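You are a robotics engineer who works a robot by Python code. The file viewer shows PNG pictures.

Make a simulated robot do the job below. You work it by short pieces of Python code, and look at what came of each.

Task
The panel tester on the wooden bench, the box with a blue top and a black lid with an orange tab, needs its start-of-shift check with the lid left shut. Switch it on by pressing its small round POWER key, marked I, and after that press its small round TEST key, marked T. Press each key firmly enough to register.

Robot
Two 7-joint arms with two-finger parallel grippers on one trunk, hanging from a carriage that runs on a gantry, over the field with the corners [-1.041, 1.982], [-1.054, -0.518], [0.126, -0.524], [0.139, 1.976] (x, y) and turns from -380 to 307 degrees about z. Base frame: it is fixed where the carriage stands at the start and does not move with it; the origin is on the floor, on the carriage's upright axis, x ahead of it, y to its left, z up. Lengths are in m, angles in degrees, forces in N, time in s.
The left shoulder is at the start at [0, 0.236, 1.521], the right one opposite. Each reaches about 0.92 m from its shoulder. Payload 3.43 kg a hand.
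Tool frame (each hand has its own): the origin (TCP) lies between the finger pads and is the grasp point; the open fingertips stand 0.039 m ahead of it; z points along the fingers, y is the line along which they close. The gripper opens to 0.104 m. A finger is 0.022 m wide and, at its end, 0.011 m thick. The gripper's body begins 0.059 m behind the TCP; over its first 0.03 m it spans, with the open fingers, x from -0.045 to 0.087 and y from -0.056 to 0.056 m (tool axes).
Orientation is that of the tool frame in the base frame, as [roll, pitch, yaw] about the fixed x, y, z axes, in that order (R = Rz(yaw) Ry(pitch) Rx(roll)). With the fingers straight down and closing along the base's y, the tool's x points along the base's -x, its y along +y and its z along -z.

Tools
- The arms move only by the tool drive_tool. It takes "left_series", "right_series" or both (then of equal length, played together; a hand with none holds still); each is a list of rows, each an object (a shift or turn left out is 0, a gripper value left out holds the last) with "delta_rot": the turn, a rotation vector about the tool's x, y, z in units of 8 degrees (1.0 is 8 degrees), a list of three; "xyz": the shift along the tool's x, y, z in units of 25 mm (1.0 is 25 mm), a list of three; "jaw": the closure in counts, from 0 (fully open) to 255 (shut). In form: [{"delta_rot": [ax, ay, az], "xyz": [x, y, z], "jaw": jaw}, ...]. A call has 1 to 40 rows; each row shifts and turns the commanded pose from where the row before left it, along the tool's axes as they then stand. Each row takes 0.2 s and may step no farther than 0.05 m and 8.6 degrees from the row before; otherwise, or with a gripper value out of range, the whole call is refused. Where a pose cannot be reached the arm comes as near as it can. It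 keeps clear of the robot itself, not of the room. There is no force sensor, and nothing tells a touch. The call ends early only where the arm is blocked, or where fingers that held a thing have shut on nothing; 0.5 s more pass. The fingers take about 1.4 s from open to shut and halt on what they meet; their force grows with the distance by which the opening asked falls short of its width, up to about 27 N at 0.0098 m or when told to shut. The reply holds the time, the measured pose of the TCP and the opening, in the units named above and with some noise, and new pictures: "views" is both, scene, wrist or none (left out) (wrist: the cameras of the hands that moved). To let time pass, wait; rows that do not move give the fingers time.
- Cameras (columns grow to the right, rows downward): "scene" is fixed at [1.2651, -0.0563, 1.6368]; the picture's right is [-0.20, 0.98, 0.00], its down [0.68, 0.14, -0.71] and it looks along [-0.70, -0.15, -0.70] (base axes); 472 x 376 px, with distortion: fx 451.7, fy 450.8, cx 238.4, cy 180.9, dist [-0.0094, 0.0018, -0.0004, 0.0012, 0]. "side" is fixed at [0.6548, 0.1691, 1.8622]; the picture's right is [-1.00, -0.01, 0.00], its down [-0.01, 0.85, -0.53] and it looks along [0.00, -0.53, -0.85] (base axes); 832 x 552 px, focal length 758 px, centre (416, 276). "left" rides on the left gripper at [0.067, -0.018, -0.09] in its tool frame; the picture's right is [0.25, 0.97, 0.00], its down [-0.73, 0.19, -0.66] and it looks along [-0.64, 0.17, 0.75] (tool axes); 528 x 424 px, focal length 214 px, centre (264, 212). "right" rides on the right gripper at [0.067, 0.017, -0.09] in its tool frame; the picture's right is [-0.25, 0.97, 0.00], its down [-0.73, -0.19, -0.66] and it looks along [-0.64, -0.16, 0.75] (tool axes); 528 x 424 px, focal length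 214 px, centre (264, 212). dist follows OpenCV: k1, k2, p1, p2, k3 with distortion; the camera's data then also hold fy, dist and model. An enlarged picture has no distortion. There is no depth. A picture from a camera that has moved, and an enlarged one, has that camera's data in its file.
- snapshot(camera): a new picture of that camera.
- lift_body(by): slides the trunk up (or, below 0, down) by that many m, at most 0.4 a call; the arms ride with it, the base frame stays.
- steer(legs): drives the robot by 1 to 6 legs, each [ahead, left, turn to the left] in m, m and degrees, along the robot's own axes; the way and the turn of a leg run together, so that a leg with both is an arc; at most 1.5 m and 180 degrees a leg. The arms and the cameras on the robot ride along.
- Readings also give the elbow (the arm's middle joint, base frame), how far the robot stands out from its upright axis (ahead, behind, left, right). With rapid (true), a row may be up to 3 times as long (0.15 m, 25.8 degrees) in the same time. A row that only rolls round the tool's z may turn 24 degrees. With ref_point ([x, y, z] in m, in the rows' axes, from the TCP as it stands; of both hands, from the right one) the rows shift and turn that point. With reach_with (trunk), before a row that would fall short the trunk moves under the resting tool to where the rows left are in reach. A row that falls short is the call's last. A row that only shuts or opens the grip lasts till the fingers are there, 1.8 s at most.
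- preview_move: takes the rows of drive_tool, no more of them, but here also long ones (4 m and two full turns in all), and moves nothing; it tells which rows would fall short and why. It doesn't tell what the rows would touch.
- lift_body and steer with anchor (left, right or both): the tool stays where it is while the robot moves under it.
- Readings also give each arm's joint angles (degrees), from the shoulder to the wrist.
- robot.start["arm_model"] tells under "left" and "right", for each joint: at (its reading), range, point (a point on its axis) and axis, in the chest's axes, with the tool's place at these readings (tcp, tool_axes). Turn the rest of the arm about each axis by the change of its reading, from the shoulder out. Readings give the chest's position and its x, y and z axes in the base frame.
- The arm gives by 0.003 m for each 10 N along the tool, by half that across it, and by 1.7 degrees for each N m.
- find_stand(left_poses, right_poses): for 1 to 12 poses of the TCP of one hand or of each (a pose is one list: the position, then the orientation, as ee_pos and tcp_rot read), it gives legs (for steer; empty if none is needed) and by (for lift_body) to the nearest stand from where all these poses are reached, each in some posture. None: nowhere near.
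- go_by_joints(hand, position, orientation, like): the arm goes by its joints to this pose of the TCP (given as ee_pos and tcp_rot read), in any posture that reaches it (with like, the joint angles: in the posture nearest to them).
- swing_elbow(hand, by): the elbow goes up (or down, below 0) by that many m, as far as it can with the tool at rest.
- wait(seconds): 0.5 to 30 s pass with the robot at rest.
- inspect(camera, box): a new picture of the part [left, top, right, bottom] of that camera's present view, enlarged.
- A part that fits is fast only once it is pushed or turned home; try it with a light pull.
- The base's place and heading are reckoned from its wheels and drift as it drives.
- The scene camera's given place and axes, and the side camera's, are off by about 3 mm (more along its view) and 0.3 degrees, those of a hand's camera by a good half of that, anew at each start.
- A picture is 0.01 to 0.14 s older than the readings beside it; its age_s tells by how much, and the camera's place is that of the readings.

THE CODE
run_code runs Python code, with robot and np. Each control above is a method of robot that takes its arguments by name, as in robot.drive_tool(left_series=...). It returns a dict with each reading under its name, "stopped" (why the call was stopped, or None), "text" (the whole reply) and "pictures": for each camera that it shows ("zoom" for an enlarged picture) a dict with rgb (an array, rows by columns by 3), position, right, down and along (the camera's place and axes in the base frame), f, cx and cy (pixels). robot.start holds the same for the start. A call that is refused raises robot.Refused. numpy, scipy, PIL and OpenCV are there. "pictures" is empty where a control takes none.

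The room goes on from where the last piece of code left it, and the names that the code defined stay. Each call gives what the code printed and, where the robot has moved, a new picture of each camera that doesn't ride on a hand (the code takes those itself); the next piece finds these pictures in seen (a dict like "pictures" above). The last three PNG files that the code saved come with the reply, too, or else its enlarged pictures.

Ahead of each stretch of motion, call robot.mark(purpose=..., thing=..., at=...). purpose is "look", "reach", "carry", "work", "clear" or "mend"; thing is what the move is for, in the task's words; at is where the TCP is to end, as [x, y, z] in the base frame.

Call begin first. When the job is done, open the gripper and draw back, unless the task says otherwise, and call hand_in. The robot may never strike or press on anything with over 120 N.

Request:
begin()

```text
The code runs in /workdir/runs/start0.
time_s: 0.0
left_ee_pos: [0.5451, 0.0765, 1.209]
left_tcp_rot: [-180.0, 0.1, -180.0]
left_gripper_width: 0.104
left_joint angles: [-16.4, 33.8, 3.3, 81.0, 105.8, 163.8, 122.2]
left_elbow: [0.2079, 0.1736, 1.2802]
right_ee_pos: [0.3533, -0.32, 1.1734]
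right_tcp_rot: [179.9, 0.0, 179.9]
right_gripper_width: 0.1039
right_joint angles: [13.4, -42.7, 71.1, 84.2, 120.2, 147.6, 106.8]
right_elbow: [0.0008, -0.2355, 1.2774]
trunk travel left (down, up): [-0.534, 0.106]
robot x, y, heading: [-0.0003, 0.0034, 0.0]
stands out: [0.607, 0.19, 0.324, 0.386]
chest position: [0.0003, -0.0009, 1.5219]
chest axes: [[1.0, 0.0, 0.0], [0.0, 1.0, 0.0], [0.0, 0.0, 1.0]]
at 0 s; pictures: scene, side
```

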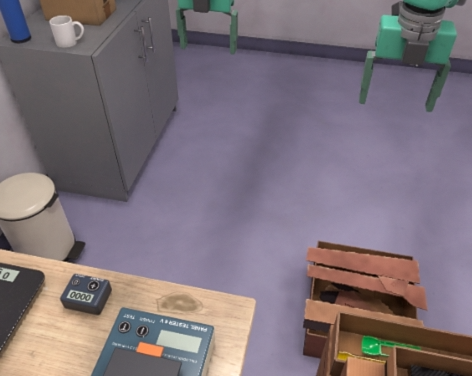

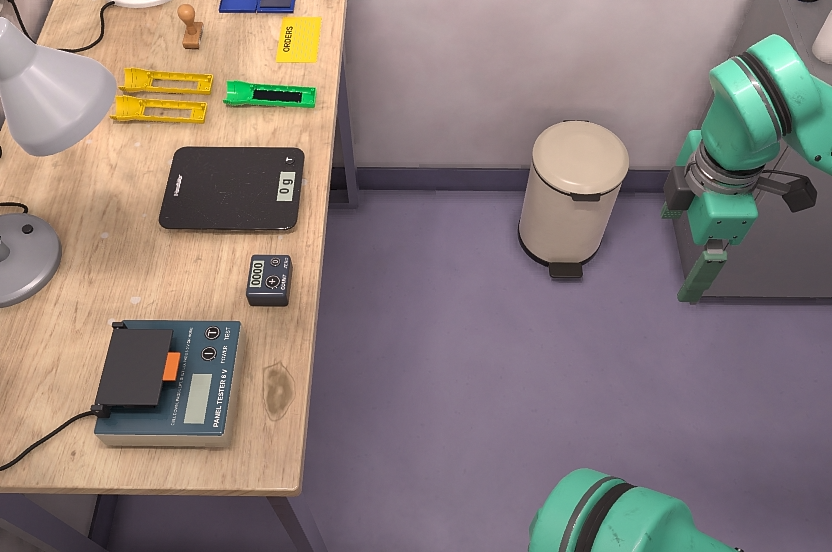

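```python
print(robot.start.keys())
print(robot.start['arm_model'])
a=robot.inspect(camera='side',box=[150,305,270,385])
b=robot.inspect(camera='scene',box=[100,296,200,376])
c=robot.inspect(camera='side',box=[70,290,310,460])
for r in (a,b,c):
    print(r['text'])
    print({k:v for k,v in r['pictures']['zoom'].items() if k!='rgb'}, r['pictures']['zoom']['rgb'].shape)
print({n:{k:v for k,v in p.items() if k!='rgb'} for n,p in robot.start['pictures'].items()})
```

```text
dict_keys(['stopped', 'text', 'time_s', 'left_ee_pos', 'left_tcp_rot', 'left_gripper_width', 'left_joint angles', 'left_elbow', 'right_ee_pos', 'right_tcp_rot', 'right_gripper_width', 'right_joint angles', 'right_elbow', 'trunk travel left (down, up)', 'robot x, y, heading', 'stands out', 'chest position', 'chest axes', 'pictures', 'arm_model'])
{'left': {'at': [-16.36, 33.76, 3.26, 81.02, 105.84, 163.85, 122.2], 'range': [[-107.0, 107.0], [-66.0, 124.0], [-26.0, 95.0], [2.0, 147.0], [-164.0, 164.0], [-164.0, 164.0], [-172.0, 172.0]], 'point': [[0.0, 0.2359, 0.1028], [0.0, 0.2359, 0.0], [0.0862, 0.2106, -0.1344], [0.2084, 0.1747, -0.2409], [0.3274, 0.1398, -0.2174], [0.5442, 0.0761, -0.097], [0.5442, 0.0761, -0.167]], 'axis': [[0.0, 0.0, 1.0], [-0.2817, -0.9595, 0.0], [-0.2817, -0.9595, 0.0], [-0.2817, -0.9595, 0.0], [-0.8468, 0.2486, -0.4702], [-0.7328, 0.4615, 0.5001], [-0.0001, 0.0001, 1.0]], 'slides': [False, False, False, False, False, False, False], 'tcp': [0.5443, 0.0761, -0.3115], 'tool_axes': [[-1.0, 0.0001, -0.0001], [0.0001, 1.0, -0.0001], [0.0001, -0.0001, -1.0]]}, 'right': {'at': [13.42, -42.7, 71.13, 84.2, 120.2, 147.64, 106.78], 'range': [[-107.0, 107.0], [-66.0, 124.0], [-26.0, 95.0], [2.0, 147.0], [-164.0, 164.0], [-164.0, 164.0], [-172.0, 172.0]], 'point': [[0.0, -0.2359, 0.1028], [0.0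, -0.2359, 0.0], [-0.1067, -0.2105, -0.1188], [0.0003, -0.236, -0.2432], [0.1225, -0.2651, -0.2314], [0.3525, -0.32, -0.1329], [0.3526, -0.3199, -0.2029]], 'axis': [[0.0, 0.0, -1.0], [-0.2321, -0.9727, 0.0], [-0.2321, -0.9727, 0.0], [-0.2321, -0.9727, 0.0], [0.8978, -0.2142, 0.3847], [0.8302, 0.2497, -0.4984], [0.0019, 0.0009, -1.0]], 'slides': [False, False, False, False, False, False, False], 'tcp': [0.3529, -0.3198, -0.3474], 'tool_axes': [[-1.0, 0.0009, -0.0019], [0.0009, 1.0, 0.0009], [0.0019, 0.0009, -1.0]]}}
6.90 times; it has an f, cx and cy of its own
{'position': array([0.6548, 0.1691, 1.8622]), 'right': array([-1.   , -0.006,  0.   ]), 'down': array([-0.0051,  0.8473, -0.5311]), 'along': array([ 0.0032, -0.5311, -0.8473]), 'f': 5232.3, 'cx': 1837.4, 'cy': -200.1, 'age_s': 0.086} (552, 832, 3)
4.66 times; it has an f, cx and cy of its own
{'position': array([ 1.2651, -0.0563,  1.6368]), 'right': array([-0.2046,  0.9788,  0.    ]), 'down': array([ 0.6848,  0.1431, -0.7145]), 'along': array([-0.6994, -0.1462, -0.6996]), 'f': 2105.3, 'cx': 649.8, 'cy': -538.4, 'age_s': 0.085} (376, 472, 3)
3.25 times; it has an f, cx and cy of its own
{'position': array([0.6548, 0.1691, 1.8622]), 'right': array([-1.   , -0.006,  0.   ]), 'down': array([-0.0051,  0.8473, -0.5311]), 'along': array([ 0.0032, -0.5311, -0.8473]), 'f': 2462.3, 'cx': 1149.8, 'cy': -45.5, 'age_s': 0.086} (552, 832, 3)
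{'scene': {'position': array([ 1.2651, -0.0563,  1.6368]), 'right': array([-0.2046,  0.9788,  0.    ]), 'down': array([ 0.6848,  0.1431, -0.7145]), 'along': array([-0.6994, -0.1462, -0.6996]), 'f': 451.7, 'cx': 238.4, 'cy': 180.9, 'fy': 450.8, 'dist': array([-0.0094,  0.0018, -0.0004,  0.0012,  0.    ]), 'model': 'radial', 'age_s': 0.085}, 'right': {'position': array([ 0.2854, -0.3026,  1.2638]), 'right': array([0.2542, 0.9672, 0.0011]), 'down': array([ 0.7278, -0.192 ,  0.6583]), 'along': array([ 0.637 , -0.1665, -0.7527]), 'f': 214.2, 'cx': 264.0, 'cy': 212.0, 'age_s': 0.089}, 'left': {'position': array([0.4778, 0.0596, 1.2998]), 'right': array([-2.520e-01,  9.677e-01,  3.000e-04]), 'down': array([0.7291, 0.1897, 0.6576]), 'along': array([ 0.6363,  0.1659, -0.7534]), 'f': 214.2, 'cx': 264.0, 'cy': 212.0, 'age_s': 0.073}, 'side': {'position': array([0.6548, 0.1691, 1.8622]), 'right': array([-1.   , -0.006,  0.   ]), 'down': array([-0.0051,  0.8473, -0.5311]), 'along': array([ 0.0032, -0.5311, -0.8473]), 'f': 758.3, 'cx': 416.0, 'cy': 276.0, 'age_s': 0.086}}
at 0 s; pictures: 002_zoom.png, 003_zoom.png, 004_zoom.png
```

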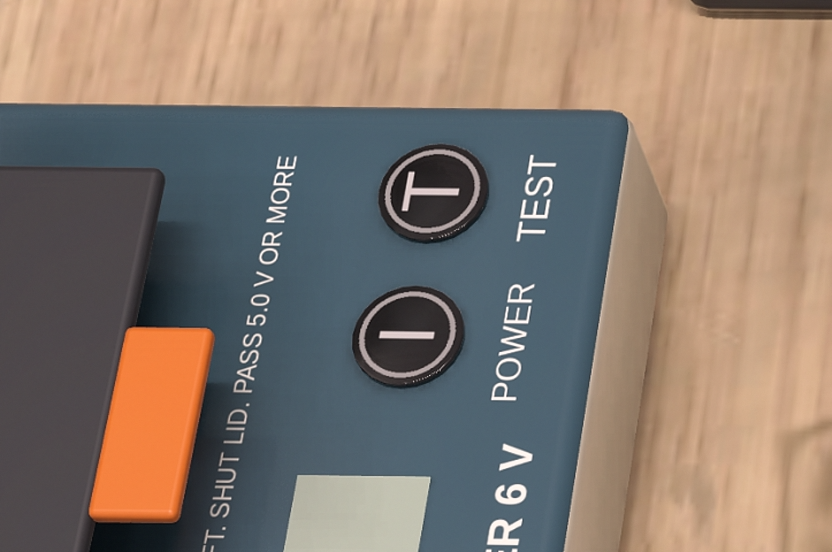

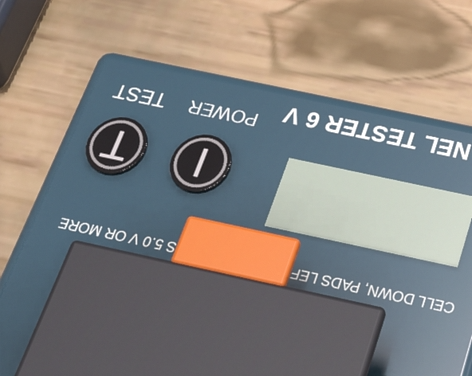

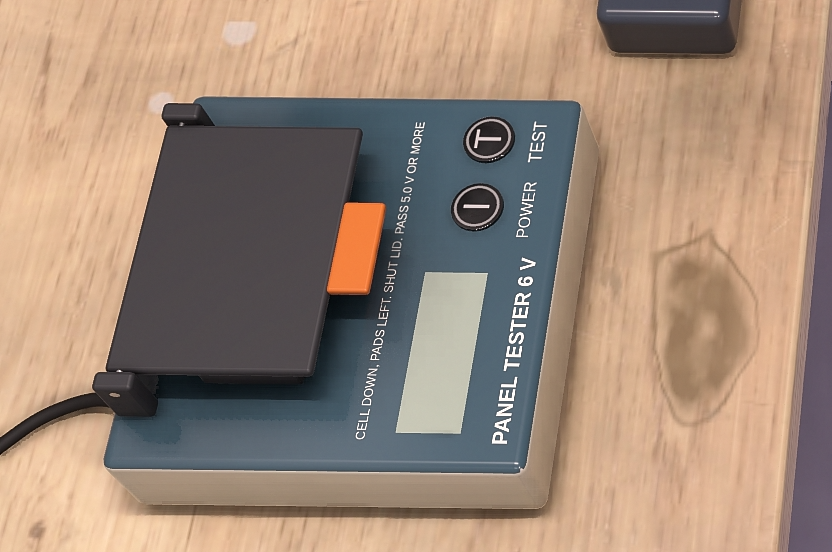

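```python
A=a['pictures']['zoom'];B=b['pictures']['zoom'];C=c['pictures']['zoom']
def ray(p,u,v):
    d=p['along']+p['right']*(u-p['cx'])/p['f']+p['down']*(v-p['cy'])/p.get('fy',p['f'])
    return np.array(p['position']),d/np.linalg.norm(d)
def tri(*obs):
    M=np.zeros((3,3));r=np.zeros(3);rs=[ray(*o) for o in obs]
    for o,d in rs:
        P=np.eye(3)-np.outer(d,d);M+=P;r+=P@o
    x=np.linalg.solve(M,r)
    return x.round(4),[round(float(np.linalg.norm(np.cross(x-o,d))),4) for o,d in rs]
def onz(p,u,v,z):
    o,d=ray(p,u,v);return o+d*(z-o[2])/d[2]
def proj(p,X):
    d=np.array(X)-p['position'];z=d@p['along']
    return np.array([p['cx']+p['f']*(d@p['right'])/z,p['cy']+p.get('fy',p['f'])*(d@p['down'])/z])
import cv2
def ring(p,u,v,r):
    g=p['rgb'].astype(float).min(axis=2)
    pts=[]
    from scipy.ndimage import map_coordinates
    for t in np.linspace(0,2*np.pi,90,endpoint=False):
        rr=np.linspace(.72*r,1.22*r,60)
        val=map_coordinates(g,[v+rr*np.sin(t),u+rr*np.cos(t)],order=1)
        w=np.clip(val-(val.max()*.7+val.min()*.3),0,None)
        m=(rr*w).sum()/w.sum()
        pts.append([u+m*np.cos(t),v+m*np.sin(t)])
    return cv2.fitEllipse(np.array(pts,np.float32))
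eT=ring(A,433,191,43);eI=ring(A,408,335,45);fT=ring(B,116,145,24);fI=ring(B,200,162,24)
print(eT,eI,fT,fI)
print('T',tri((A,*eT[0]),(B,*fT[0])))
print('I',tri((A,*eI[0]),(B,*fI[0])))
print('tab corner',tri((A,213,329),(B,190,216)), tri((A,179,521),(B,300,237)))
print('lid corner',tri((A,163,171),(B,75,241)), tri((C,314,374),(B,384,309)))
print('disp',tri((A,430,477),(B,289,158)),tri((A,298,475),(B,265,225)),tri((C,396,432),(B,458,266)))
print('box corner',tri((A,625,113),(B,103,54)))
```

```text
((432.72052001953125, 190.2735137939453), (76.32318115234375, 89.99404907226562), 67.2078628540039) ((406.8892517089844, 334.0791320800781), (78.05451202392578, 94.004638671875), 64.35355377197266) ((116.04846954345703, 144.0568389892578), (43.51655578613281, 51.947322845458984), 58.77068328857422) ((199.90682983398438, 162.04847717285156), (44.39818572998047, 52.635643005371094), 58.768829345703125)
T (array([ 0.9408, -0.3219,  0.9274]), [0.0004, 0.0004])
I (array([ 0.9411, -0.2897,  0.9274]), [0.0005, 0.0005])
tab corner (array([ 0.9713, -0.2784,  0.9516]), [0.0007, 0.0007]) (array([ 0.9709, -0.2388,  0.9514]), [0.0002, 0.0002])
lid corner (array([ 0.9873, -0.3134,  0.9507]), [0.0006, 0.0006]) (array([ 0.9877, -0.2048,  0.9491]), [0.0007, 0.0007])
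disp (array([ 0.9324, -0.2594,  0.926 ]), [0.0006, 0.0006]) (array([ 0.9582, -0.2595,  0.9261]), [0.0007, 0.0007]) (array([ 0.9586, -0.1893,  0.9264]), [0.001, 0.001])
box corner (array([ 0.9055, -0.3422,  0.923 ]), [0.0004, 0.0004])
at 0 s; pictures: none, as the robot has not moved
```

```python
from PIL import Image
from scipy.spatial.transform import Rotation as Rot
r1=robot.inspect(camera='scene',box=[340,0,472,120]);Image.fromarray(r1['pictures']['zoom']['rgb']).save('g1.png')
r2=robot.inspect(camera='side',box=[640,150,832,320]);Image.fromarray(r2['pictures']['zoom']['rgb']).save('g2.png')
r3=robot.snapshot(camera='right');r4=robot.snapshot(camera='left')
Image.fromarray(np.hstack([r4['pictures']['left']['rgb'],r3['pictures']['right']['rgb']])).save('g3.png')
KI=np.array([0.9411,-0.2897,0.9278]);KT=np.array([0.9408,-0.3219,0.9278])
R0=np.diag([-1.,1,-1])
def Rt(tilt,yaw=0): return Rot.from_euler('z',yaw,degrees=True).as_matrix()@Rot.from_euler('y',-tilt,degrees=True).as_matrix()@R0
def eul(R): return Rot.from_matrix(R).as_euler('xyz',degrees=True)
for t in (0,10,20,30,35,40,45):
    R=Rt(t)
    ps=[list(K-R[:,2]*.039+np.array([0,0,h]))+list(eul(R)) for K in (KI,KT) for h in (-.005,.07)]
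    r=robot.find_stand(right_poses=ps)
    print(t,R[:,2].round(2),r['text'])
```

```text
0 [ 0.  0. -1.] legs: [[0.1238, -0.2986, 0.0], [0.0, 0.0, 90.0]]
by: -0.3
10 [ 0.17  0.   -0.98] legs: [[0.1246, -0.1487, 0.0], [0.0, 0.0, 60.0]]
by: -0.3
20 [ 0.34  0.   -0.94] legs: [[0.125, -0.0696, 0.0], [0.0, 0.0, 60.0]]
by: -0.2
30 [ 0.5   0.   -0.87] legs: [[0.1254, 0.0013, 0.0], [0.0, 0.0, 60.0]]
by: -0.2
35 [ 0.57  0.   -0.82] legs: [[0.125, -0.0696, 0.0], [0.0, 0.0, 30.0]]
by: -0.3
40 [ 0.64  0.   -0.77] legs: [[0.1254, 0.0013, 0.0], [0.0, 0.0, 30.0]]
by: -0.3
45 [ 0.71  0.   -0.71] legs: [[0.125, -0.0696, 0.0], [0.0, 0.0, 30.0]]
by: -0.2
at 0 s; pictures: scene, side, g1.png, g2.png, g3.png
```

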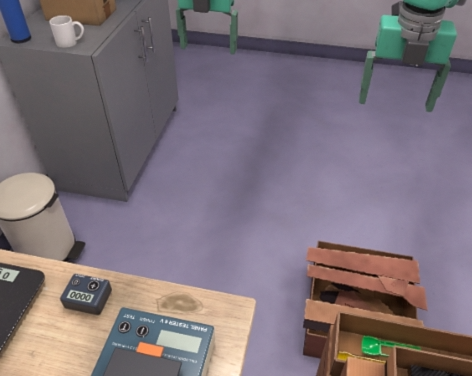

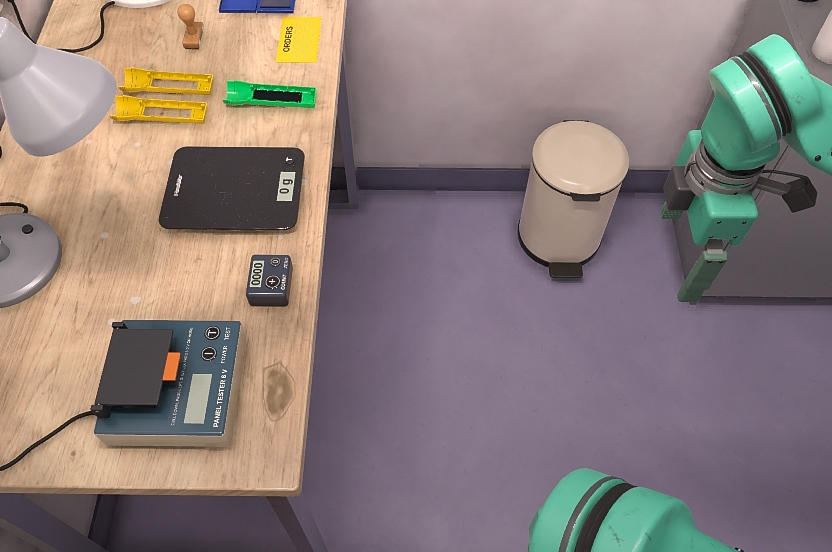

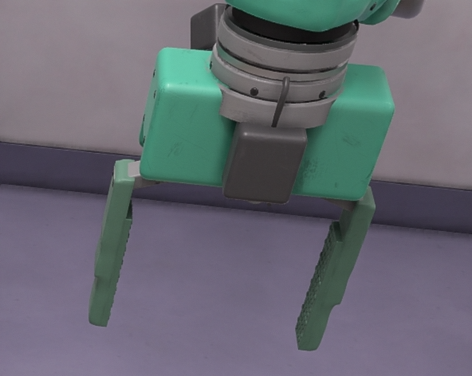

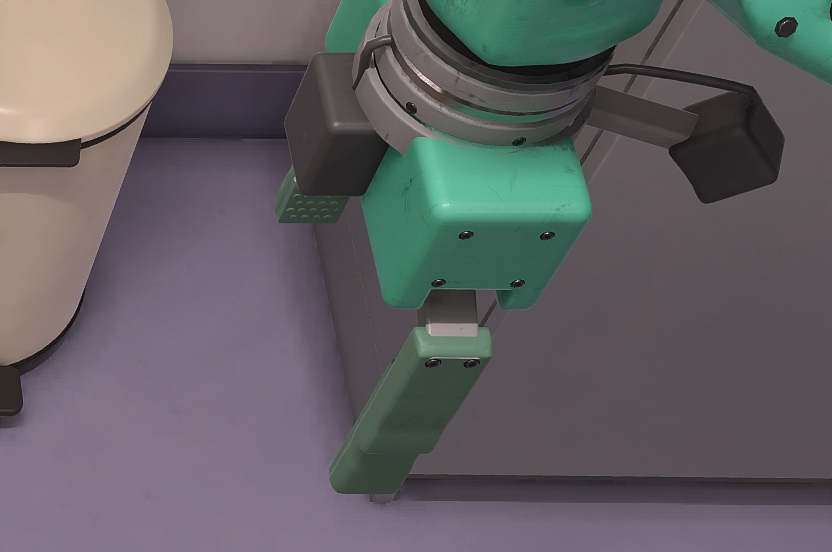

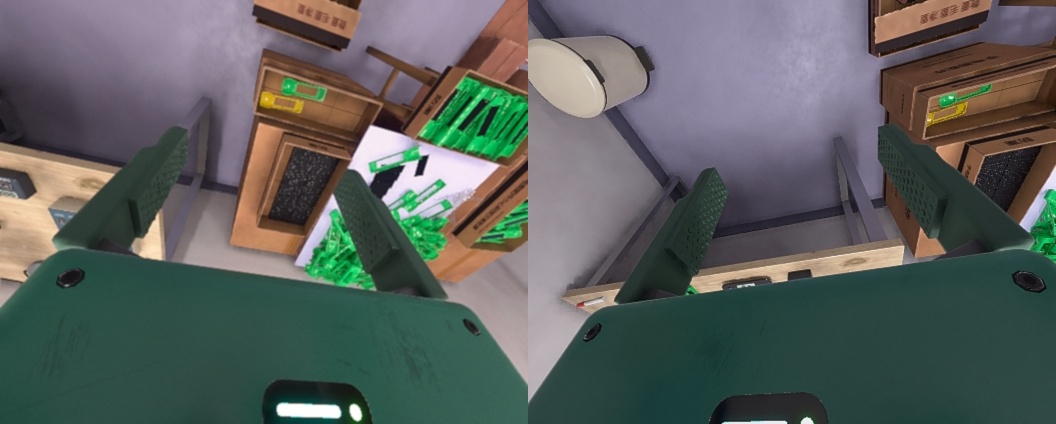

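```python
from scipy.optimize import least_squares
M=robot.start['arm_model']['right']
q0=np.array(M['at']);rng=np.array(M['range'])
def fk(q):
    R=np.eye(3);t=np.zeros(3);pts=[]
    for i in range(7):
        p=np.array(M['point'][i]);ax=np.array(M['axis'][i]);ax/=np.linalg.norm(ax)
        pts.append(R@p+t)
        Ri=Rot.from_rotvec(ax*np.radians(q[i]-q0[i])).as_matrix()
        t=t+R@(p-Ri@p);R=R@Ri
    return R@np.array(M['tcp'])+t,R@np.array(M['tool_axes']).T,pts
def Rz(a): return Rot.from_euler('z',a,degrees=True).as_matrix()
def ik(P,R,st,qi=None):
    x,y,h,dz=st
    Pc=Rz(h).T@(P-np.array([x,y,1.5219+dz]));Rc=Rz(h).T@R
    qi=q0 if qi is None else qi
    mid=rng.mean(1);half=(rng[:,1]-rng[:,0])/2
    def f(q):
        p,r,_=fk(q)
        return np.r_[(p-Pc)*100,Rot.from_matrix(r@Rc.T).as_rotvec()*30,0.05*((q-mid)/half)**3]
    s=least_squares(f,np.clip(qi,rng[:,0]+.1,rng[:,1]-.1),bounds=(rng[:,0],rng[:,1]))
    return s.x,np.linalg.norm(s.fun[:6]),np.min(np.minimum(s.x-rng[:,0],rng[:,1]-s.x))
TIP=np.array([0.010,0,0.039])
for tilt in (20,25,30):
  for st in [(.12,-.1,45,-.2),(.12,-.1,45,-.25),(.12,-.1,55,-.2),(.12,-.1,60,-.15),(.12,-.1,60,-.2),(.12,-.15,60,-.2),(.12,-.15,70,-.15)]:
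    R=Rt(tilt);out=[]
    for K,h in ((KI,.06),(KT,-.008)):
        q,e,m=ik(K-R@TIP+[0,0,h],R,st);out.append((q.round(0).tolist(),round(e,2),round(m)))
    print(tilt,st,out)
```

```text
20 (0.12, -0.1, 45, -0.2) [([47.0, 33.0, 10.0, 74.0, 140.0, 120.0, 137.0], np.float64(0.0), 24), ([50.0, 30.0, 8.0, 70.0, 148.0, 107.0, 141.0], np.float64(0.0), 16)]
20 (0.12, -0.1, 45, -0.25) [([47.0, 36.0, 12.0, 74.0, 135.0, 128.0, 132.0], np.float64(0.0), 29), ([50.0, 32.0, 9.0, 73.0, 143.0, 116.0, 136.0], np.float64(0.0), 21)]
20 (0.12, -0.1, 55, -0.2) [([61.0, 28.0, 11.0, 80.0, 139.0, 124.0, 132.0], np.float64(0.0), 25), ([64.0, 25.0, 9.0, 76.0, 147.0, 111.0, 136.0], np.float64(0.0), 17)]
20 (0.12, -0.1, 60, -0.15) [([68.0, 24.0, 10.0, 81.0, 144.0, 116.0, 135.0], np.float64(0.0), 20), ([71.0, 22.0, 8.0, 74.0, 152.0, 103.0, 137.0], np.float64(0.0), 12)]
20 (0.12, -0.1, 60, -0.2) [([68.0, 26.0, 12.0, 82.0, 139.0, 125.0, 129.0], np.float64(0.0), 25), ([71.0, 24.0, 9.0, 78.0, 147.0, 112.0, 133.0], np.float64(0.0), 17)]
20 (0.12, -0.15, 60, -0.2) [([62.0, 26.0, 11.0, 84.0, 137.0, 126.0, 134.0], np.float64(0.0), 27), ([66.0, 23.0, 9.0, 80.0, 145.0, 113.0, 138.0], np.float64(0.0), 19)]
20 (0.12, -0.15, 70, -0.15) [([76.0, 20.0, 10.0, 86.0, 142.0, 118.0, 134.0], np.float64(0.0), 22), ([80.0, 18.0, 9.0, 79.0, 150.0, 105.0, 137.0], np.float64(0.0), 14)]
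25 (0.12, -0.1, 45, -0.2) [([47.0, 29.0, 9.0, 80.0, 143.0, 114.0, 140.0], np.float64(0.0), 21), ([51.0, 26.0, 8.0, 76.0, 151.0, 102.0, 143.0], np.float64(0.0), 13)]
25 (0.12, -0.1, 45, -0.25) [([47.0, 32.0, 11.0, 81.0, 138.0, 123.0, 135.0], np.float64(0.0), 26), ([51.0, 28.0, 9.0, 79.0, 146.0, 111.0, 139.0], np.float64(0.0), 18)]
25 (0.12, -0.1, 55, -0.2) [([61.0, 25.0, 10.0, 86.0, 143.0, 118.0, 135.0], np.float64(0.0), 21), ([64.0, 21.0, 9.0, 82.0, 151.0, 105.0, 138.0], np.float64(0.0), 13)]
25 (0.12, -0.1, 60, -0.15) [([68.0, 20.0, 9.0, 86.0, 148.0, 110.0, 137.0], np.float64(0.0), 16), ([71.0, 18.0, 8.0, 79.0, 155.0, 97.0, 139.0], np.float64(0.0), 9)]
25 (0.12, -0.1, 60, -0.2) [([68.0, 23.0, 10.0, 88.0, 143.0, 119.0, 133.0], np.float64(0.0), 21), ([71.0, 20.0, 9.0, 84.0, 151.0, 106.0, 136.0], np.float64(0.0), 13)]
25 (0.12, -0.15, 60, -0.2) [([62.0, 22.0, 10.0, 90.0, 140.0, 119.0, 137.0], np.float64(0.0), 24), ([66.0, 19.0, 9.0, 85.0, 149.0, 107.0, 141.0], np.float64(0.0), 15)]
25 (0.12, -0.15, 70, -0.15) [([77.0, 17.0, 9.0, 91.0, 146.0, 112.0, 138.0], np.float64(0.0), 18), ([80.0, 15.0, 8.0, 84.0, 154.0, 99.0, 140.0], np.float64(0.0), 10)]
30 (0.12, -0.1, 45, -0.2) [([47.0, 25.0, 9.0, 85.0, 147.0, 108.0, 143.0], np.float64(0.0), 17), ([51.0, 22.0, 8.0, 81.0, 154.0, 96.0, 145.0], np.float64(0.0), 10)]
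30 (0.12, -0.1, 45, -0.25) [([47.0, 29.0, 9.0, 87.0, 142.0, 117.0, 139.0], np.float64(0.0), 22), ([51.0, 24.0, 8.0, 84.0, 150.0, 105.0, 142.0], np.float64(0.0), 14)]
30 (0.12, -0.1, 55, -0.2) [([61.0, 21.0, 9.0, 91.0, 147.0, 111.0, 139.0], np.float64(0.0), 17), ([65.0, 18.0, 8.0, 86.0, 155.0, 99.0, 141.0], np.float64(0.0), 9)]
30 (0.12, -0.1, 60, -0.15) [([68.0, 16.0, 9.0, 90.0, 152.0, 103.0, 140.0], np.float64(0.0), 12), ([72.0, 14.0, 8.0, 83.0, 159.0, 91.0, 141.0], np.float64(0.0), 5)]
30 (0.12, -0.1, 60, -0.2) [([68.0, 19.0, 9.0, 93.0, 147.0, 112.0, 136.0], np.float64(0.0), 17), ([72.0, 16.0, 8.0, 88.0, 155.0, 100.0, 138.0], np.float64(0.0), 9)]
30 (0.12, -0.15, 60, -0.2) [([62.0, 19.0, 9.0, 94.0, 144.0, 113.0, 141.0], np.float64(0.0), 20), ([66.0, 15.0, 8.0, 90.0, 152.0, 100.0, 143.0], np.float64(0.0), 12)]
30 (0.12, -0.15, 70, -0.15) [([77.0, 13.0, 9.0, 95.0, 150.0, 105.0, 141.0], np.float64(0.0), 14), ([81.0, 11.0, 8.0, 88.0, 158.0, 92.0, 142.0], np.float64(0.0), 6)]
at 0 s; pictures: none, as the robot has not moved
```

```python
S=robot.start['pictures'];L=r4['pictures']['left'];Rr=r3['pictures']['right']
print('green in box',tri((S['scene'],385,347),(L,303,90),(Rr,965-528,97)))
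print('box corner',tri((S['scene'],338,314),(L,263,50),(Rr,918-528,92)))
print('crate',tri((S['scene'],305,320),(L,254,4)))
for z in (.5,.7,.9): print(z,'white table corner',onz(L,371,125,z).round(2),'box',onz(L,450,66,z).round(2),'stool',onz(L,440,75,z).round(2))
print('bench corner',tri((S['scene'],256,298),(S['side'],300,490)))
for st in [(.12,-.15,35,-.22),(.12,-.15,40,-.22),(.12,-.15,45,-.22),(.12,-.2,45,-.22)]:
    R=Rt(20);out=[]
    for K,h in ((KI,.06),(KT,-.008)):
        q,e,m=ik(K-R@TIP+[0,0,h],R,st);out.append((q.round(0).tolist(),round(e,2),round(m)))
    print(st,out,[ (Rz(st[2])@p+[st[0],st[1],1.5219+st[3]]).round(2).tolist() for p in fk(q)[2][3:6]])
```

```text
green in box (array([0.6191, 0.2329, 0.4334]), [0.0092, 0.0094, 0.0056])
box corner (array([0.5511, 0.0778, 0.4418]), [0.0129, 0.0154, 0.0137])
crate (array([0.4288, 0.0096, 0.153 ]), [0.0023, 0.0023])
0.5 white table corner [0.65 0.51 0.5 ] box [0.42 0.64 0.5 ] stool [0.45 0.63 0.5 ]
0.7 white table corner [0.6 0.4 0.7] box [0.44 0.5  0.7 ] stool [0.46 0.49 0.7 ]
0.9 white table corner [0.56 0.28 0.9 ] box [0.45 0.35 0.9 ] stool [0.47 0.35 0.9 ]
bench corner (array([ 0.8084, -0.1184,  0.8739]), [0.001, 0.001])
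(0.12, -0.15, 35, -0.22) [([30.0, 41.0, 8.0, 66.0, 139.0, 117.0, 145.0], np.float64(0.0), 25), ([33.0, 37.0, 7.0, 63.0, 146.0, 106.0, 148.0], np.float64(0.0), 18)] [[0.49, -0.33, 1.08], [0.62, -0.33, 1.08], [0.86, -0.32, 1.16]]
(0.12, -0.15, 40, -0.22) [([36.0, 38.0, 9.0, 71.0, 138.0, 120.0, 142.0], np.float64(0.0), 26), ([39.0, 34.0, 8.0, 68.0, 145.0, 109.0, 146.0], np.float64(0.0), 19)] [[0.5, -0.33, 1.07], [0.62, -0.33, 1.08], [0.86, -0.32, 1.16]]
(0.12, -0.15, 45, -0.22) [([42.0, 34.0, 10.0, 75.0, 136.0, 123.0, 140.0], np.float64(0.0), 28), ([46.0, 30.0, 8.0, 73.0, 144.0, 111.0, 143.0], np.float64(0.0), 20)] [[0.5, -0.32, 1.06], [0.62, -0.32, 1.07], [0.86, -0.32, 1.16]]
(0.12, -0.2, 45, -0.22) [([37.0, 35.0, 9.0, 74.0, 135.0, 123.0, 144.0], np.float64(0.0), 28), ([41.0, 31.0, 8.0, 72.0, 142.0, 111.0, 148.0], np.float64(0.0), 22)] [[0.5, -0.35, 1.06], [0.63, -0.34, 1.07], [0.86, -0.32, 1.16]]
at 0 s; pictures: none, as the robot has not moved
```

```python
RP=Rt(20)
hoverI=KI-RP@TIP+np.array([0,0,.035])
th=42.;D=np.array([.12,-.16,0])
v=Rz(-th/2)@D/np.sinc(np.radians(th/2)/np.pi)
robot.mark(purpose='reach',thing='POWER key of the panel tester',at=hoverI.round(4).tolist())
st=robot.steer(legs=[[float(v[0]),float(v[1]),th]])
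print(st['text'])
r3=robot.snapshot(camera='right');r4=robot.snapshot(camera='left')
Image.fromarray(np.hstack([r4['pictures']['left']['rgb'],r3['pictures']['right']['rgb']])).save('g3.png')
```

```text
time_s: 2.5
left_ee_pos: [0.4743, 0.2577, 1.2093]
left_tcp_rot: [-179.9, -0.1, -137.9]
left_gripper_width: 0.104
left_joint angles: [-16.4, 33.8, 3.3, 81.0, 105.9, 163.8, 122.2]
left_elbow: [0.1588, 0.1055, 1.2819]
right_ee_pos: [0.5961, -0.1619, 1.1725]
right_tcp_rot: [179.9, 0.2, -138.0]
right_gripper_width: 0.1039
right_joint angles: [13.4, -42.7, 71.1, 84.2, 120.2, 147.7, 106.8]
right_elbow: [0.2792, -0.3358, 1.2772]
trunk travel left (down, up): [-0.534, 0.106]
robot x, y, heading: [0.1209, -0.1627, 42.1]
stands out: [0.607, 0.19, 0.324, 0.386]
chest position: [0.1214, -0.1618, 1.5208]
chest axes: [[0.7424, 0.67, -0.0001], [-0.67, 0.7424, 0.0001], [0.0001, 0.0, 1.0]]
at 2 s; pictures: scene, side, g3.png
```

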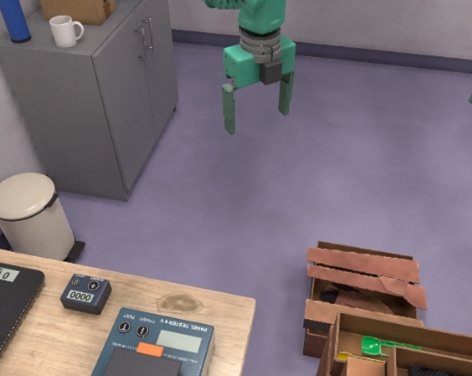

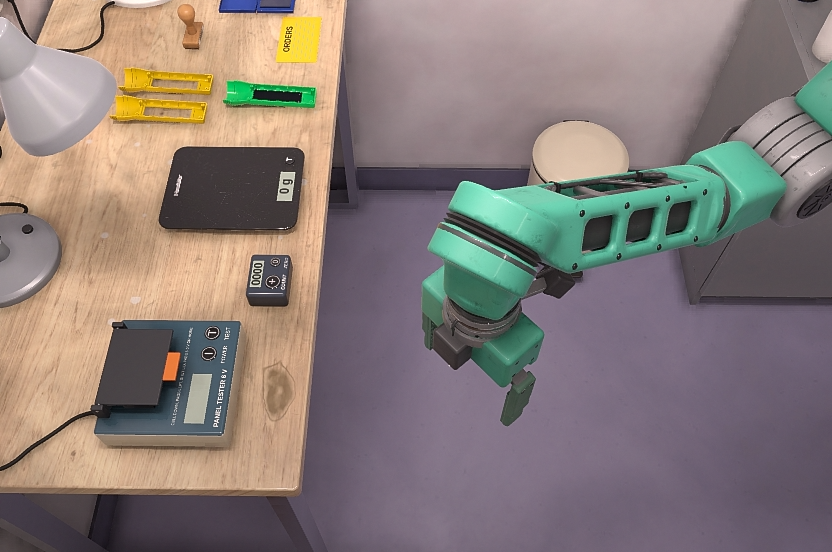

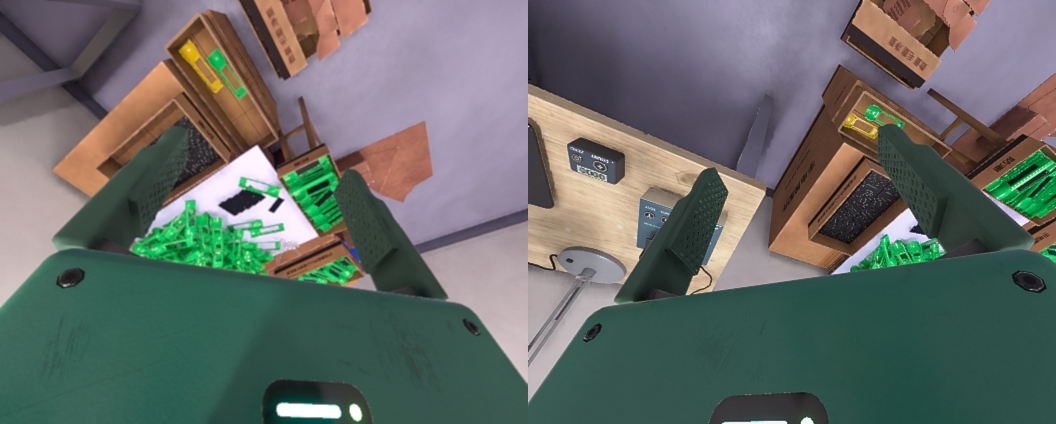

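```python
st=robot.lift_body(by=-0.19)
print(st['text'])
def pose(s): return np.array(s['right_ee_pos']),Rot.from_euler('xyz',s['right_tcp_rot'],degrees=True).as_matrix()
def rows_from(P,R,poses,jaws=None):
    rows=[]
    for i,(p,r) in enumerate(poses):
        row={'xyz':(R.T@(p-P)/.025).tolist(),'delta_rot':(Rot.from_matrix(R.T@r).as_rotvec(degrees=True)/8).tolist()}
        if jaws is not None: row['jaw']=int(jaws[i])
        rows.append(row);P,R=p,r
    return rows
P,R=pose(st)
n=14
ss=[(1-np.cos(np.pi*(i+1)/n))/2 for i in range(n)]
c1=P+(hoverI-P)*.35+[0,0,.04];c2=hoverI+np.array([-.06,.02,.05])
dR=Rot.from_matrix(R.T@RP).as_rotvec()
poses=[((1-s)**3*P+3*s*(1-s)**2*c1+3*s*s*(1-s)*c2+s**3*hoverI,R@Rot.from_rotvec(dR*s).as_matrix()) for s in ss]
rows=rows_from(P,R,poses,[255]*n)
print([round(np.linalg.norm(r['xyz'])*.025,3) for r in rows]);print([p.round(3).tolist() for p,_ in poses])
print(robot.preview_move(right_series=rows)['text'])
```

```text
time_s: 5.3
left_ee_pos: [0.4736, 0.2587, 1.0201]
left_tcp_rot: [-179.9, -0.1, -137.9]
left_gripper_width: 0.104
left_joint angles: [-16.4, 33.8, 2.9, 81.4, 105.7, 164.0, 122.0]
left_elbow: [0.1597, 0.1053, 1.0927]
right_ee_pos: [0.5968, -0.1635, 0.985]
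right_tcp_rot: [179.9, 0.2, -138.0]
right_gripper_width: 0.1039
right_joint angles: [13.4, -42.5, 70.7, 84.5, 120.1, 147.7, 106.7]
right_elbow: [0.2798, -0.3356, 1.0875]
trunk travel left (down, up): [-0.344, 0.296]
robot x, y, heading: [0.1211, -0.1629, 42.1]
stands out: [0.606, 0.19, 0.324, 0.386]
chest position: [0.1211, -0.1628, 1.3324]
chest axes: [[0.7421, 0.6703, -0.0001], [-0.6703, 0.7421, 0.0], [0.0, 0.0, 1.0]]
[np.float64(0.005), np.float64(0.015), np.float64(0.025), np.float64(0.034), np.float64(0.041), np.float64(0.045), np.float64(0.046), np.float64(0.043), np.float64(0.038), np.float64(0.031), np.float64(0.023), np.float64(0.016), np.float64(0.009), np.float64(0.003)]
[[0.601, -0.165, 0.987], [0.615, -0.17, 0.992], [0.637, -0.179, 0.999], [0.668, -0.19, 1.008], [0.705, -0.204, 1.017], [0.746, -0.22, 1.025], [0.789, -0.236, 1.03], [0.83, -0.251, 1.031], [0.865, -0.264, 1.029], [0.893, -0.274, 1.024], [0.914, -0.282, 1.017], [0.928, -0.286, 1.01], [0.935, -0.289, 1.005], [0.937, -0.29, 1.003]]
every row is in reach
at 5 s; pictures: scene, side
```

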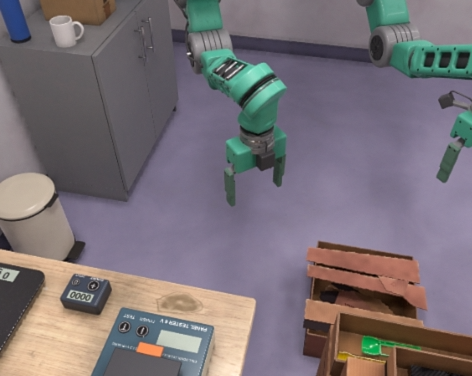

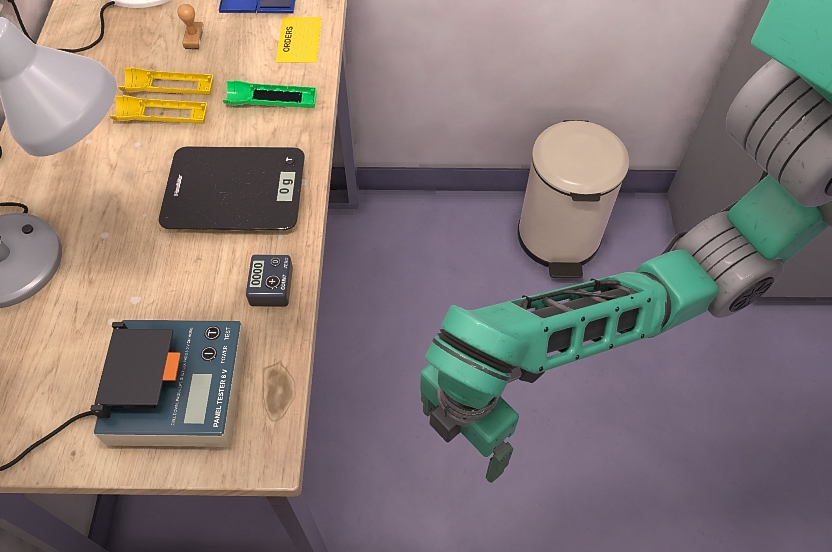

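```python
robot.mark(purpose='reach',thing='POWER key of the panel tester',at=hoverI.round(4).tolist())
st=robot.drive_tool(right_series=rows,views='wrist')
print(st['text'])
W=st['pictures']['right']
Image.fromarray(W['rgb']).save('w.png')
z1=robot.inspect(camera='side',box=[150,305,270,385]);Image.fromarray(z1['pictures']['zoom']['rgb']).save('z1.png')
z2=robot.inspect(camera='scene',box=[95,276,195,356]);Image.fromarray(z2['pictures']['zoom']['rgb']).save('z2.png')
P,R=pose(st)
print(hoverI,proj(W,KI),proj(W,KT),proj(W,P+R@TIP))
```

```text
time_s: 8.5
left_ee_pos: [0.4741, 0.2592, 1.0196]
left_tcp_rot: [-179.9, -0.1, -137.9]
left_gripper_width: 0.104
left_joint angles: [-16.4, 33.9, 2.9, 81.3, 105.7, 164.0, 122.1]
left_elbow: [0.16, 0.1068, 1.0909]
right_ee_pos: [0.9372, -0.289, 1.0023]
right_tcp_rot: [-179.9, 19.9, -179.9]
right_gripper_width: 0.0
right_joint angles: [37.3, 22.0, 35.5, 50.0, 144.6, 106.2, 150.8]
right_elbow: [0.4973, -0.3181, 1.1259]
right joints allow a turn about the tool's z of: [20.0, -330.0]
trunk travel left (down, up): [-0.344, 0.296]
robot x, y, heading: [0.1211, -0.1629, 42.1]
stands out: [0.607, 0.099, 0.324, 0.685]
chest position: [0.1215, -0.1623, 1.3313]
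chest axes: [[0.7421, 0.6702, 0.0], [-0.6702, 0.7421, 0.0001], [0.0001, 0.0, 1.0]]
[ 0.93715814 -0.2897      1.00286821] [256.46265095 114.47357165] [214.21939655 125.61146697] [260.98587807 149.21325494]
at 8 s; pictures: scene, side, w.png, z1.png, z2.png
```

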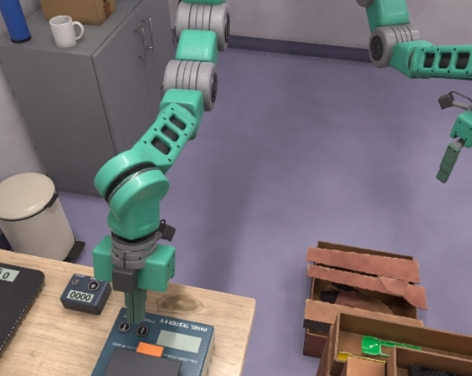

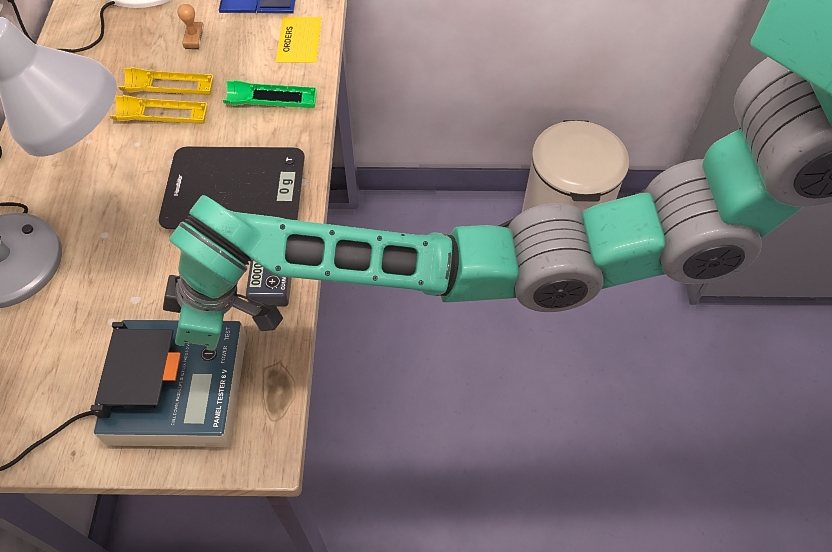

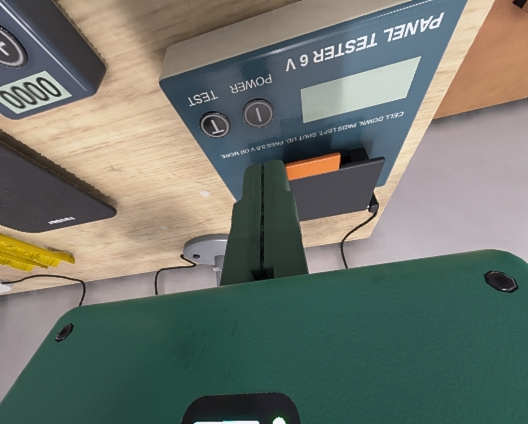

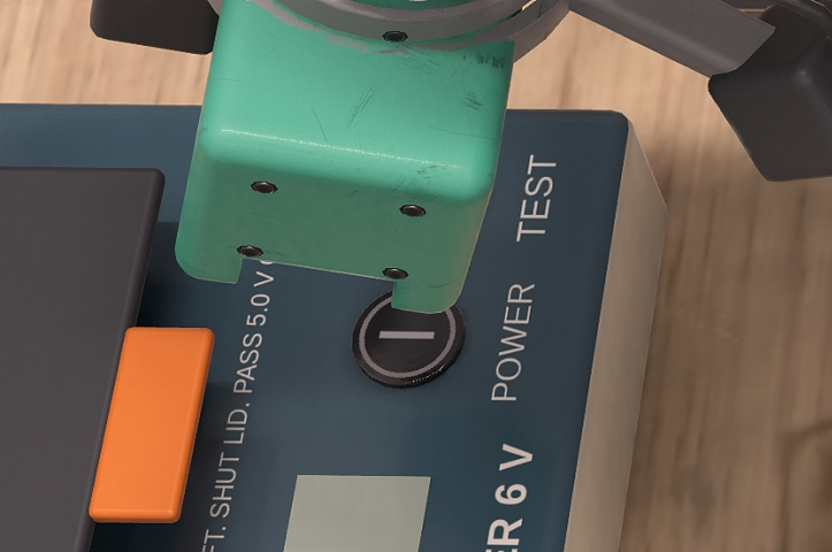

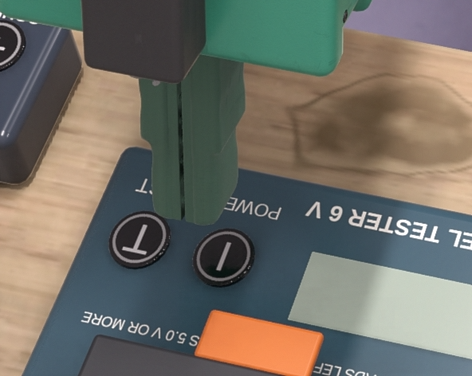

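```python
z3=robot.inspect(camera='right',box=[190,90,310,186]);Z=z3['pictures']['zoom']
z4=robot.inspect(camera='scene',box=[100,285,175,345]);Z4=z4['pictures']['zoom']
def overlay(Z,pts,name,k=2):
    im=cv2.resize(Z['rgb'],None,fx=k,fy=k,interpolation=cv2.INTER_CUBIC)
    for X,col in pts:
        u,v=(proj(Z,X))*k
        cv2.circle(im,(int(round(u)),int(round(v))),2,col,-1)
    Image.fromarray(im).save(name)
pts=[(KI,(255,0,0)),(KT,(255,0,0))]+[(P+R@np.array([x,y,.039]),(255,255,0) if x>0 else (0,255,255)) for x in(-.011,.011) for y in (-.011,0,.011)]
overlay(Z,pts,'z3.png');overlay(Z4,pts,'z4.png')
print({k:v for k,v in Z.items() if k!='rgb'},proj(Z,KI),proj(Z,KT))
```

```text
{'position': array([ 0.8441, -0.2721,  1.0633]), 'right': array([0.2359, 0.9682, 0.0827]), 'down': array([ 0.4619, -0.1866,  0.8671]), 'along': array([ 0.855 , -0.1663, -0.4913]), 'f': 942.7, 'cx': 325.6, 'cy': 537.6, 'age_s': 0.065} [292.42792273 108.38354807] [106.5142163  157.40172696]
at 8 s; pictures: z3.png, z4.png
```

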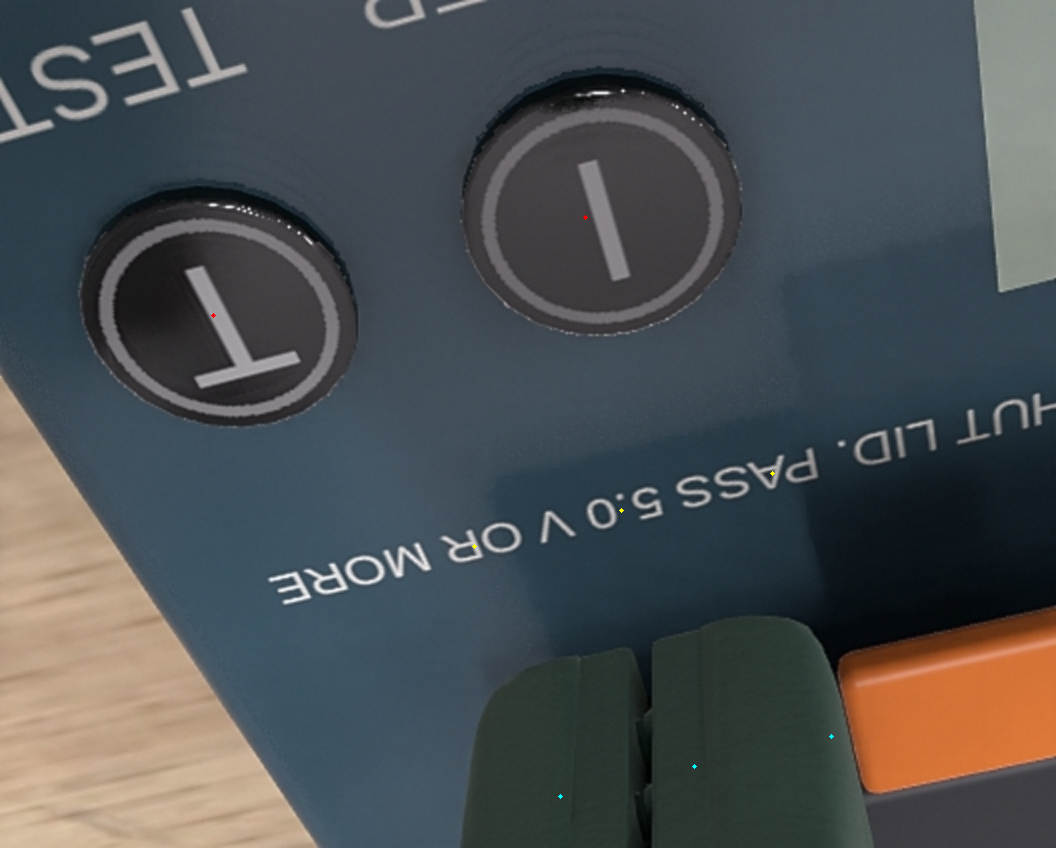

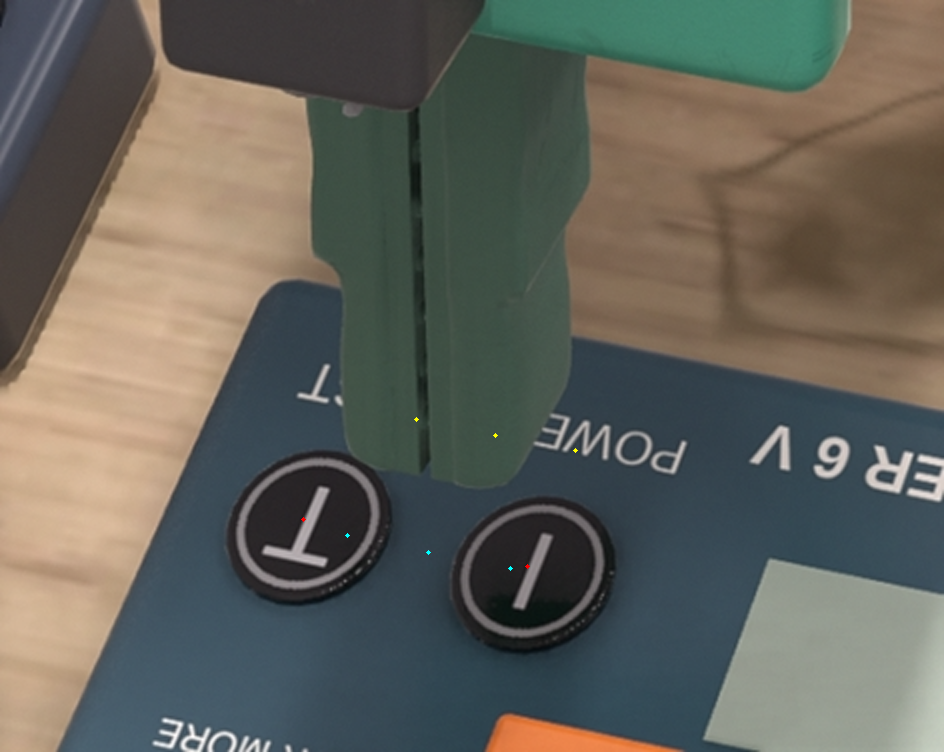

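```python
def toolray(p,u,v,P,R):
    o,d=ray(p,u,v);return R.T@(o-P),R.T@d
def onx(p,u,v,x,P,R):
    o,d=toolray(p,u,v,P,R);return (o+d*(x-o[0])/d[0]).round(4)
for x in (.011,.010,.009,.008):
    print(x,'hand cam rear edge',onx(Z,642/2,645/2,x,P,R),'scene front edge',onx(Z4,426/2,476/2,-x,P,R),'scene rear corner',onx(Z4,568/2,390/2,x,P,R))
P0,R0_=pose(robot.start)
S0=robot.start['pictures']['right']
print('open',onx(S0,184,168,.011,P0,R0_),onx(S0,360,125,.011,P0,R0_))
G=r2['pictures']['zoom']
def ony(p,u,v,y,P,R):
    o,d=toolray(p,u,v,P,R);return (o+d*(y-o[1])/d[1]).round(4)
print('side open',ony(G,333,493,.061,P0,R0_),ony(G,398,493,.061,P0,R0_),ony(G,277,222,-.052,P0,R0_),ony(G,338,223,-.052,P0,R0_))
gI=ring(Z,302,108,56);gT=ring(Z,110,159,53);print(gI,gT)
print(tri((A,*eI[0]),(B,*fI[0]),(Z,302,110)),tri((A,*eT[0]),(B,*fT[0]),(Z,111,160.5)))
print(onz(Z,302,110,.9275),onz(Z,111,160.5,.9275))
```

```text
0.011 hand cam rear edge [0.011  0.0017 0.0183] scene front edge [-0.011   0.0001  0.0265] scene rear corner [0.011  0.0102 0.0291]
0.01 hand cam rear edge [0.01   0.0014 0.0203] scene front edge [-0.01   -0.0004  0.0275] scene rear corner [0.01   0.0106 0.0281]
0.009 hand cam rear edge [0.009  0.0011 0.0222] scene front edge [-0.009  -0.0008  0.0285] scene rear corner [0.009  0.011  0.0271]
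0.008 hand cam rear edge [0.008  0.0008 0.0241] scene front edge [-0.008  -0.0013  0.0295] scene rear corner [0.008  0.0114 0.0262]
open [ 0.011  -0.0533  0.0381] [0.011  0.0605 0.0374]
side open [-0.0103  0.061   0.0458] [0.0119 0.061  0.0455] [-0.0121 -0.052   0.0419] [ 0.0104 -0.052   0.0423]
((301.3087158203125, 106.70979309082031), (104.03855895996094, 115.01460266113281), 68.9734878540039) ((109.0782241821289, 157.18507385253906), (94.67583465576172, 112.26445007324219), 101.89131927490234)
(array([ 0.9413, -0.2889,  0.9284]), [0.0009, 0.0005, 0.0007]) (array([ 0.941 , -0.3214,  0.9282]), [0.0007, 0.0004, 0.0003])
[ 0.9420555  -0.28831894  0.9275    ] [ 0.94179678 -0.32154999  0.9275    ]
at 8 s; pictures: none, as the robot has not moved
```

```python
print('step open',ony(G,360,453,.068,P0,R0_),ony(G,432,453,.068,P0,R0_),'step shut',onx(Z4,520/2,300/2,-.011,P,R))
KI=np.array([0.9415,-0.2888,0.928]);KT=np.array([0.9413,-0.3215,0.928])
TIP=np.array([0.008,0,0.0265])
cmdP=hoverI.copy();cmdR=RP.copy()
def go(pts,jaws=None,views='wrist'):
    global cmdP,st
    rows=rows_from(cmdP,cmdR,[(np.array(p),cmdR) for p in pts],jaws)
    st=robot.drive_tool(right_series=rows,views=views)
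    cmdP=np.array(pts[-1])
    print('stopped',st['stopped'],'t',st['time_s'],'cmd',cmdP.round(4),'meas',st['right_ee_pos'],st['right_tcp_rot'],'diff',(np.array(st['right_ee_pos'])-cmdP).round(4))
def line(a,b,n): return [a+(b-a)*(1-np.cos(np.pi*(i+1)/n))/2 for i in range(n)]
def at(K,h): return K-RP@TIP+np.array([-.001,0,h])
def look():
    global Z,Z4
    Z=robot.inspect(camera='right',box=[170,100,330,228])['pictures']['zoom']
    Z4=robot.inspect(camera='scene',box=[105,295,180,355])['pictures']['zoom']
    Z5=robot.inspect(camera='side',box=[130,335,270,435])['pictures']['zoom']
    overlay(Z,[],'z3.png');overlay(Z4,[],'z4.png');overlay(Z5,[],'z5.png',1)
tgt=at(KI,.008)
robot.mark(purpose='reach',thing='POWER key of the panel tester',at=tgt.round(4).tolist())
go(line(cmdP,tgt,5))
look()
P,R=pose(st);print(proj(Z,KI)*2,proj(Z,P+R@TIP)*2,proj(Z4,KI)*2,proj(Z4,P+R@TIP)*2)
```

```text
step open [-0.0138  0.068   0.0077] [0.0098 0.068  0.0073] step shut [-0.011   0.0132 -0.0049]
stopped None t 9.9 cmd [ 0.939  -0.2888  0.9636] meas [0.9405, -0.2891, 0.9609] [-179.9, 19.9, -179.9] diff [ 0.0015 -0.0003 -0.0027]
[616.70288605 355.83800995] [619.14431019 402.6641526 ] [469.80979634 444.2308496 ] [460.21123395 428.24793389]
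at 10 s; pictures: scene, side, z3.png, z4.png, z5.png
```

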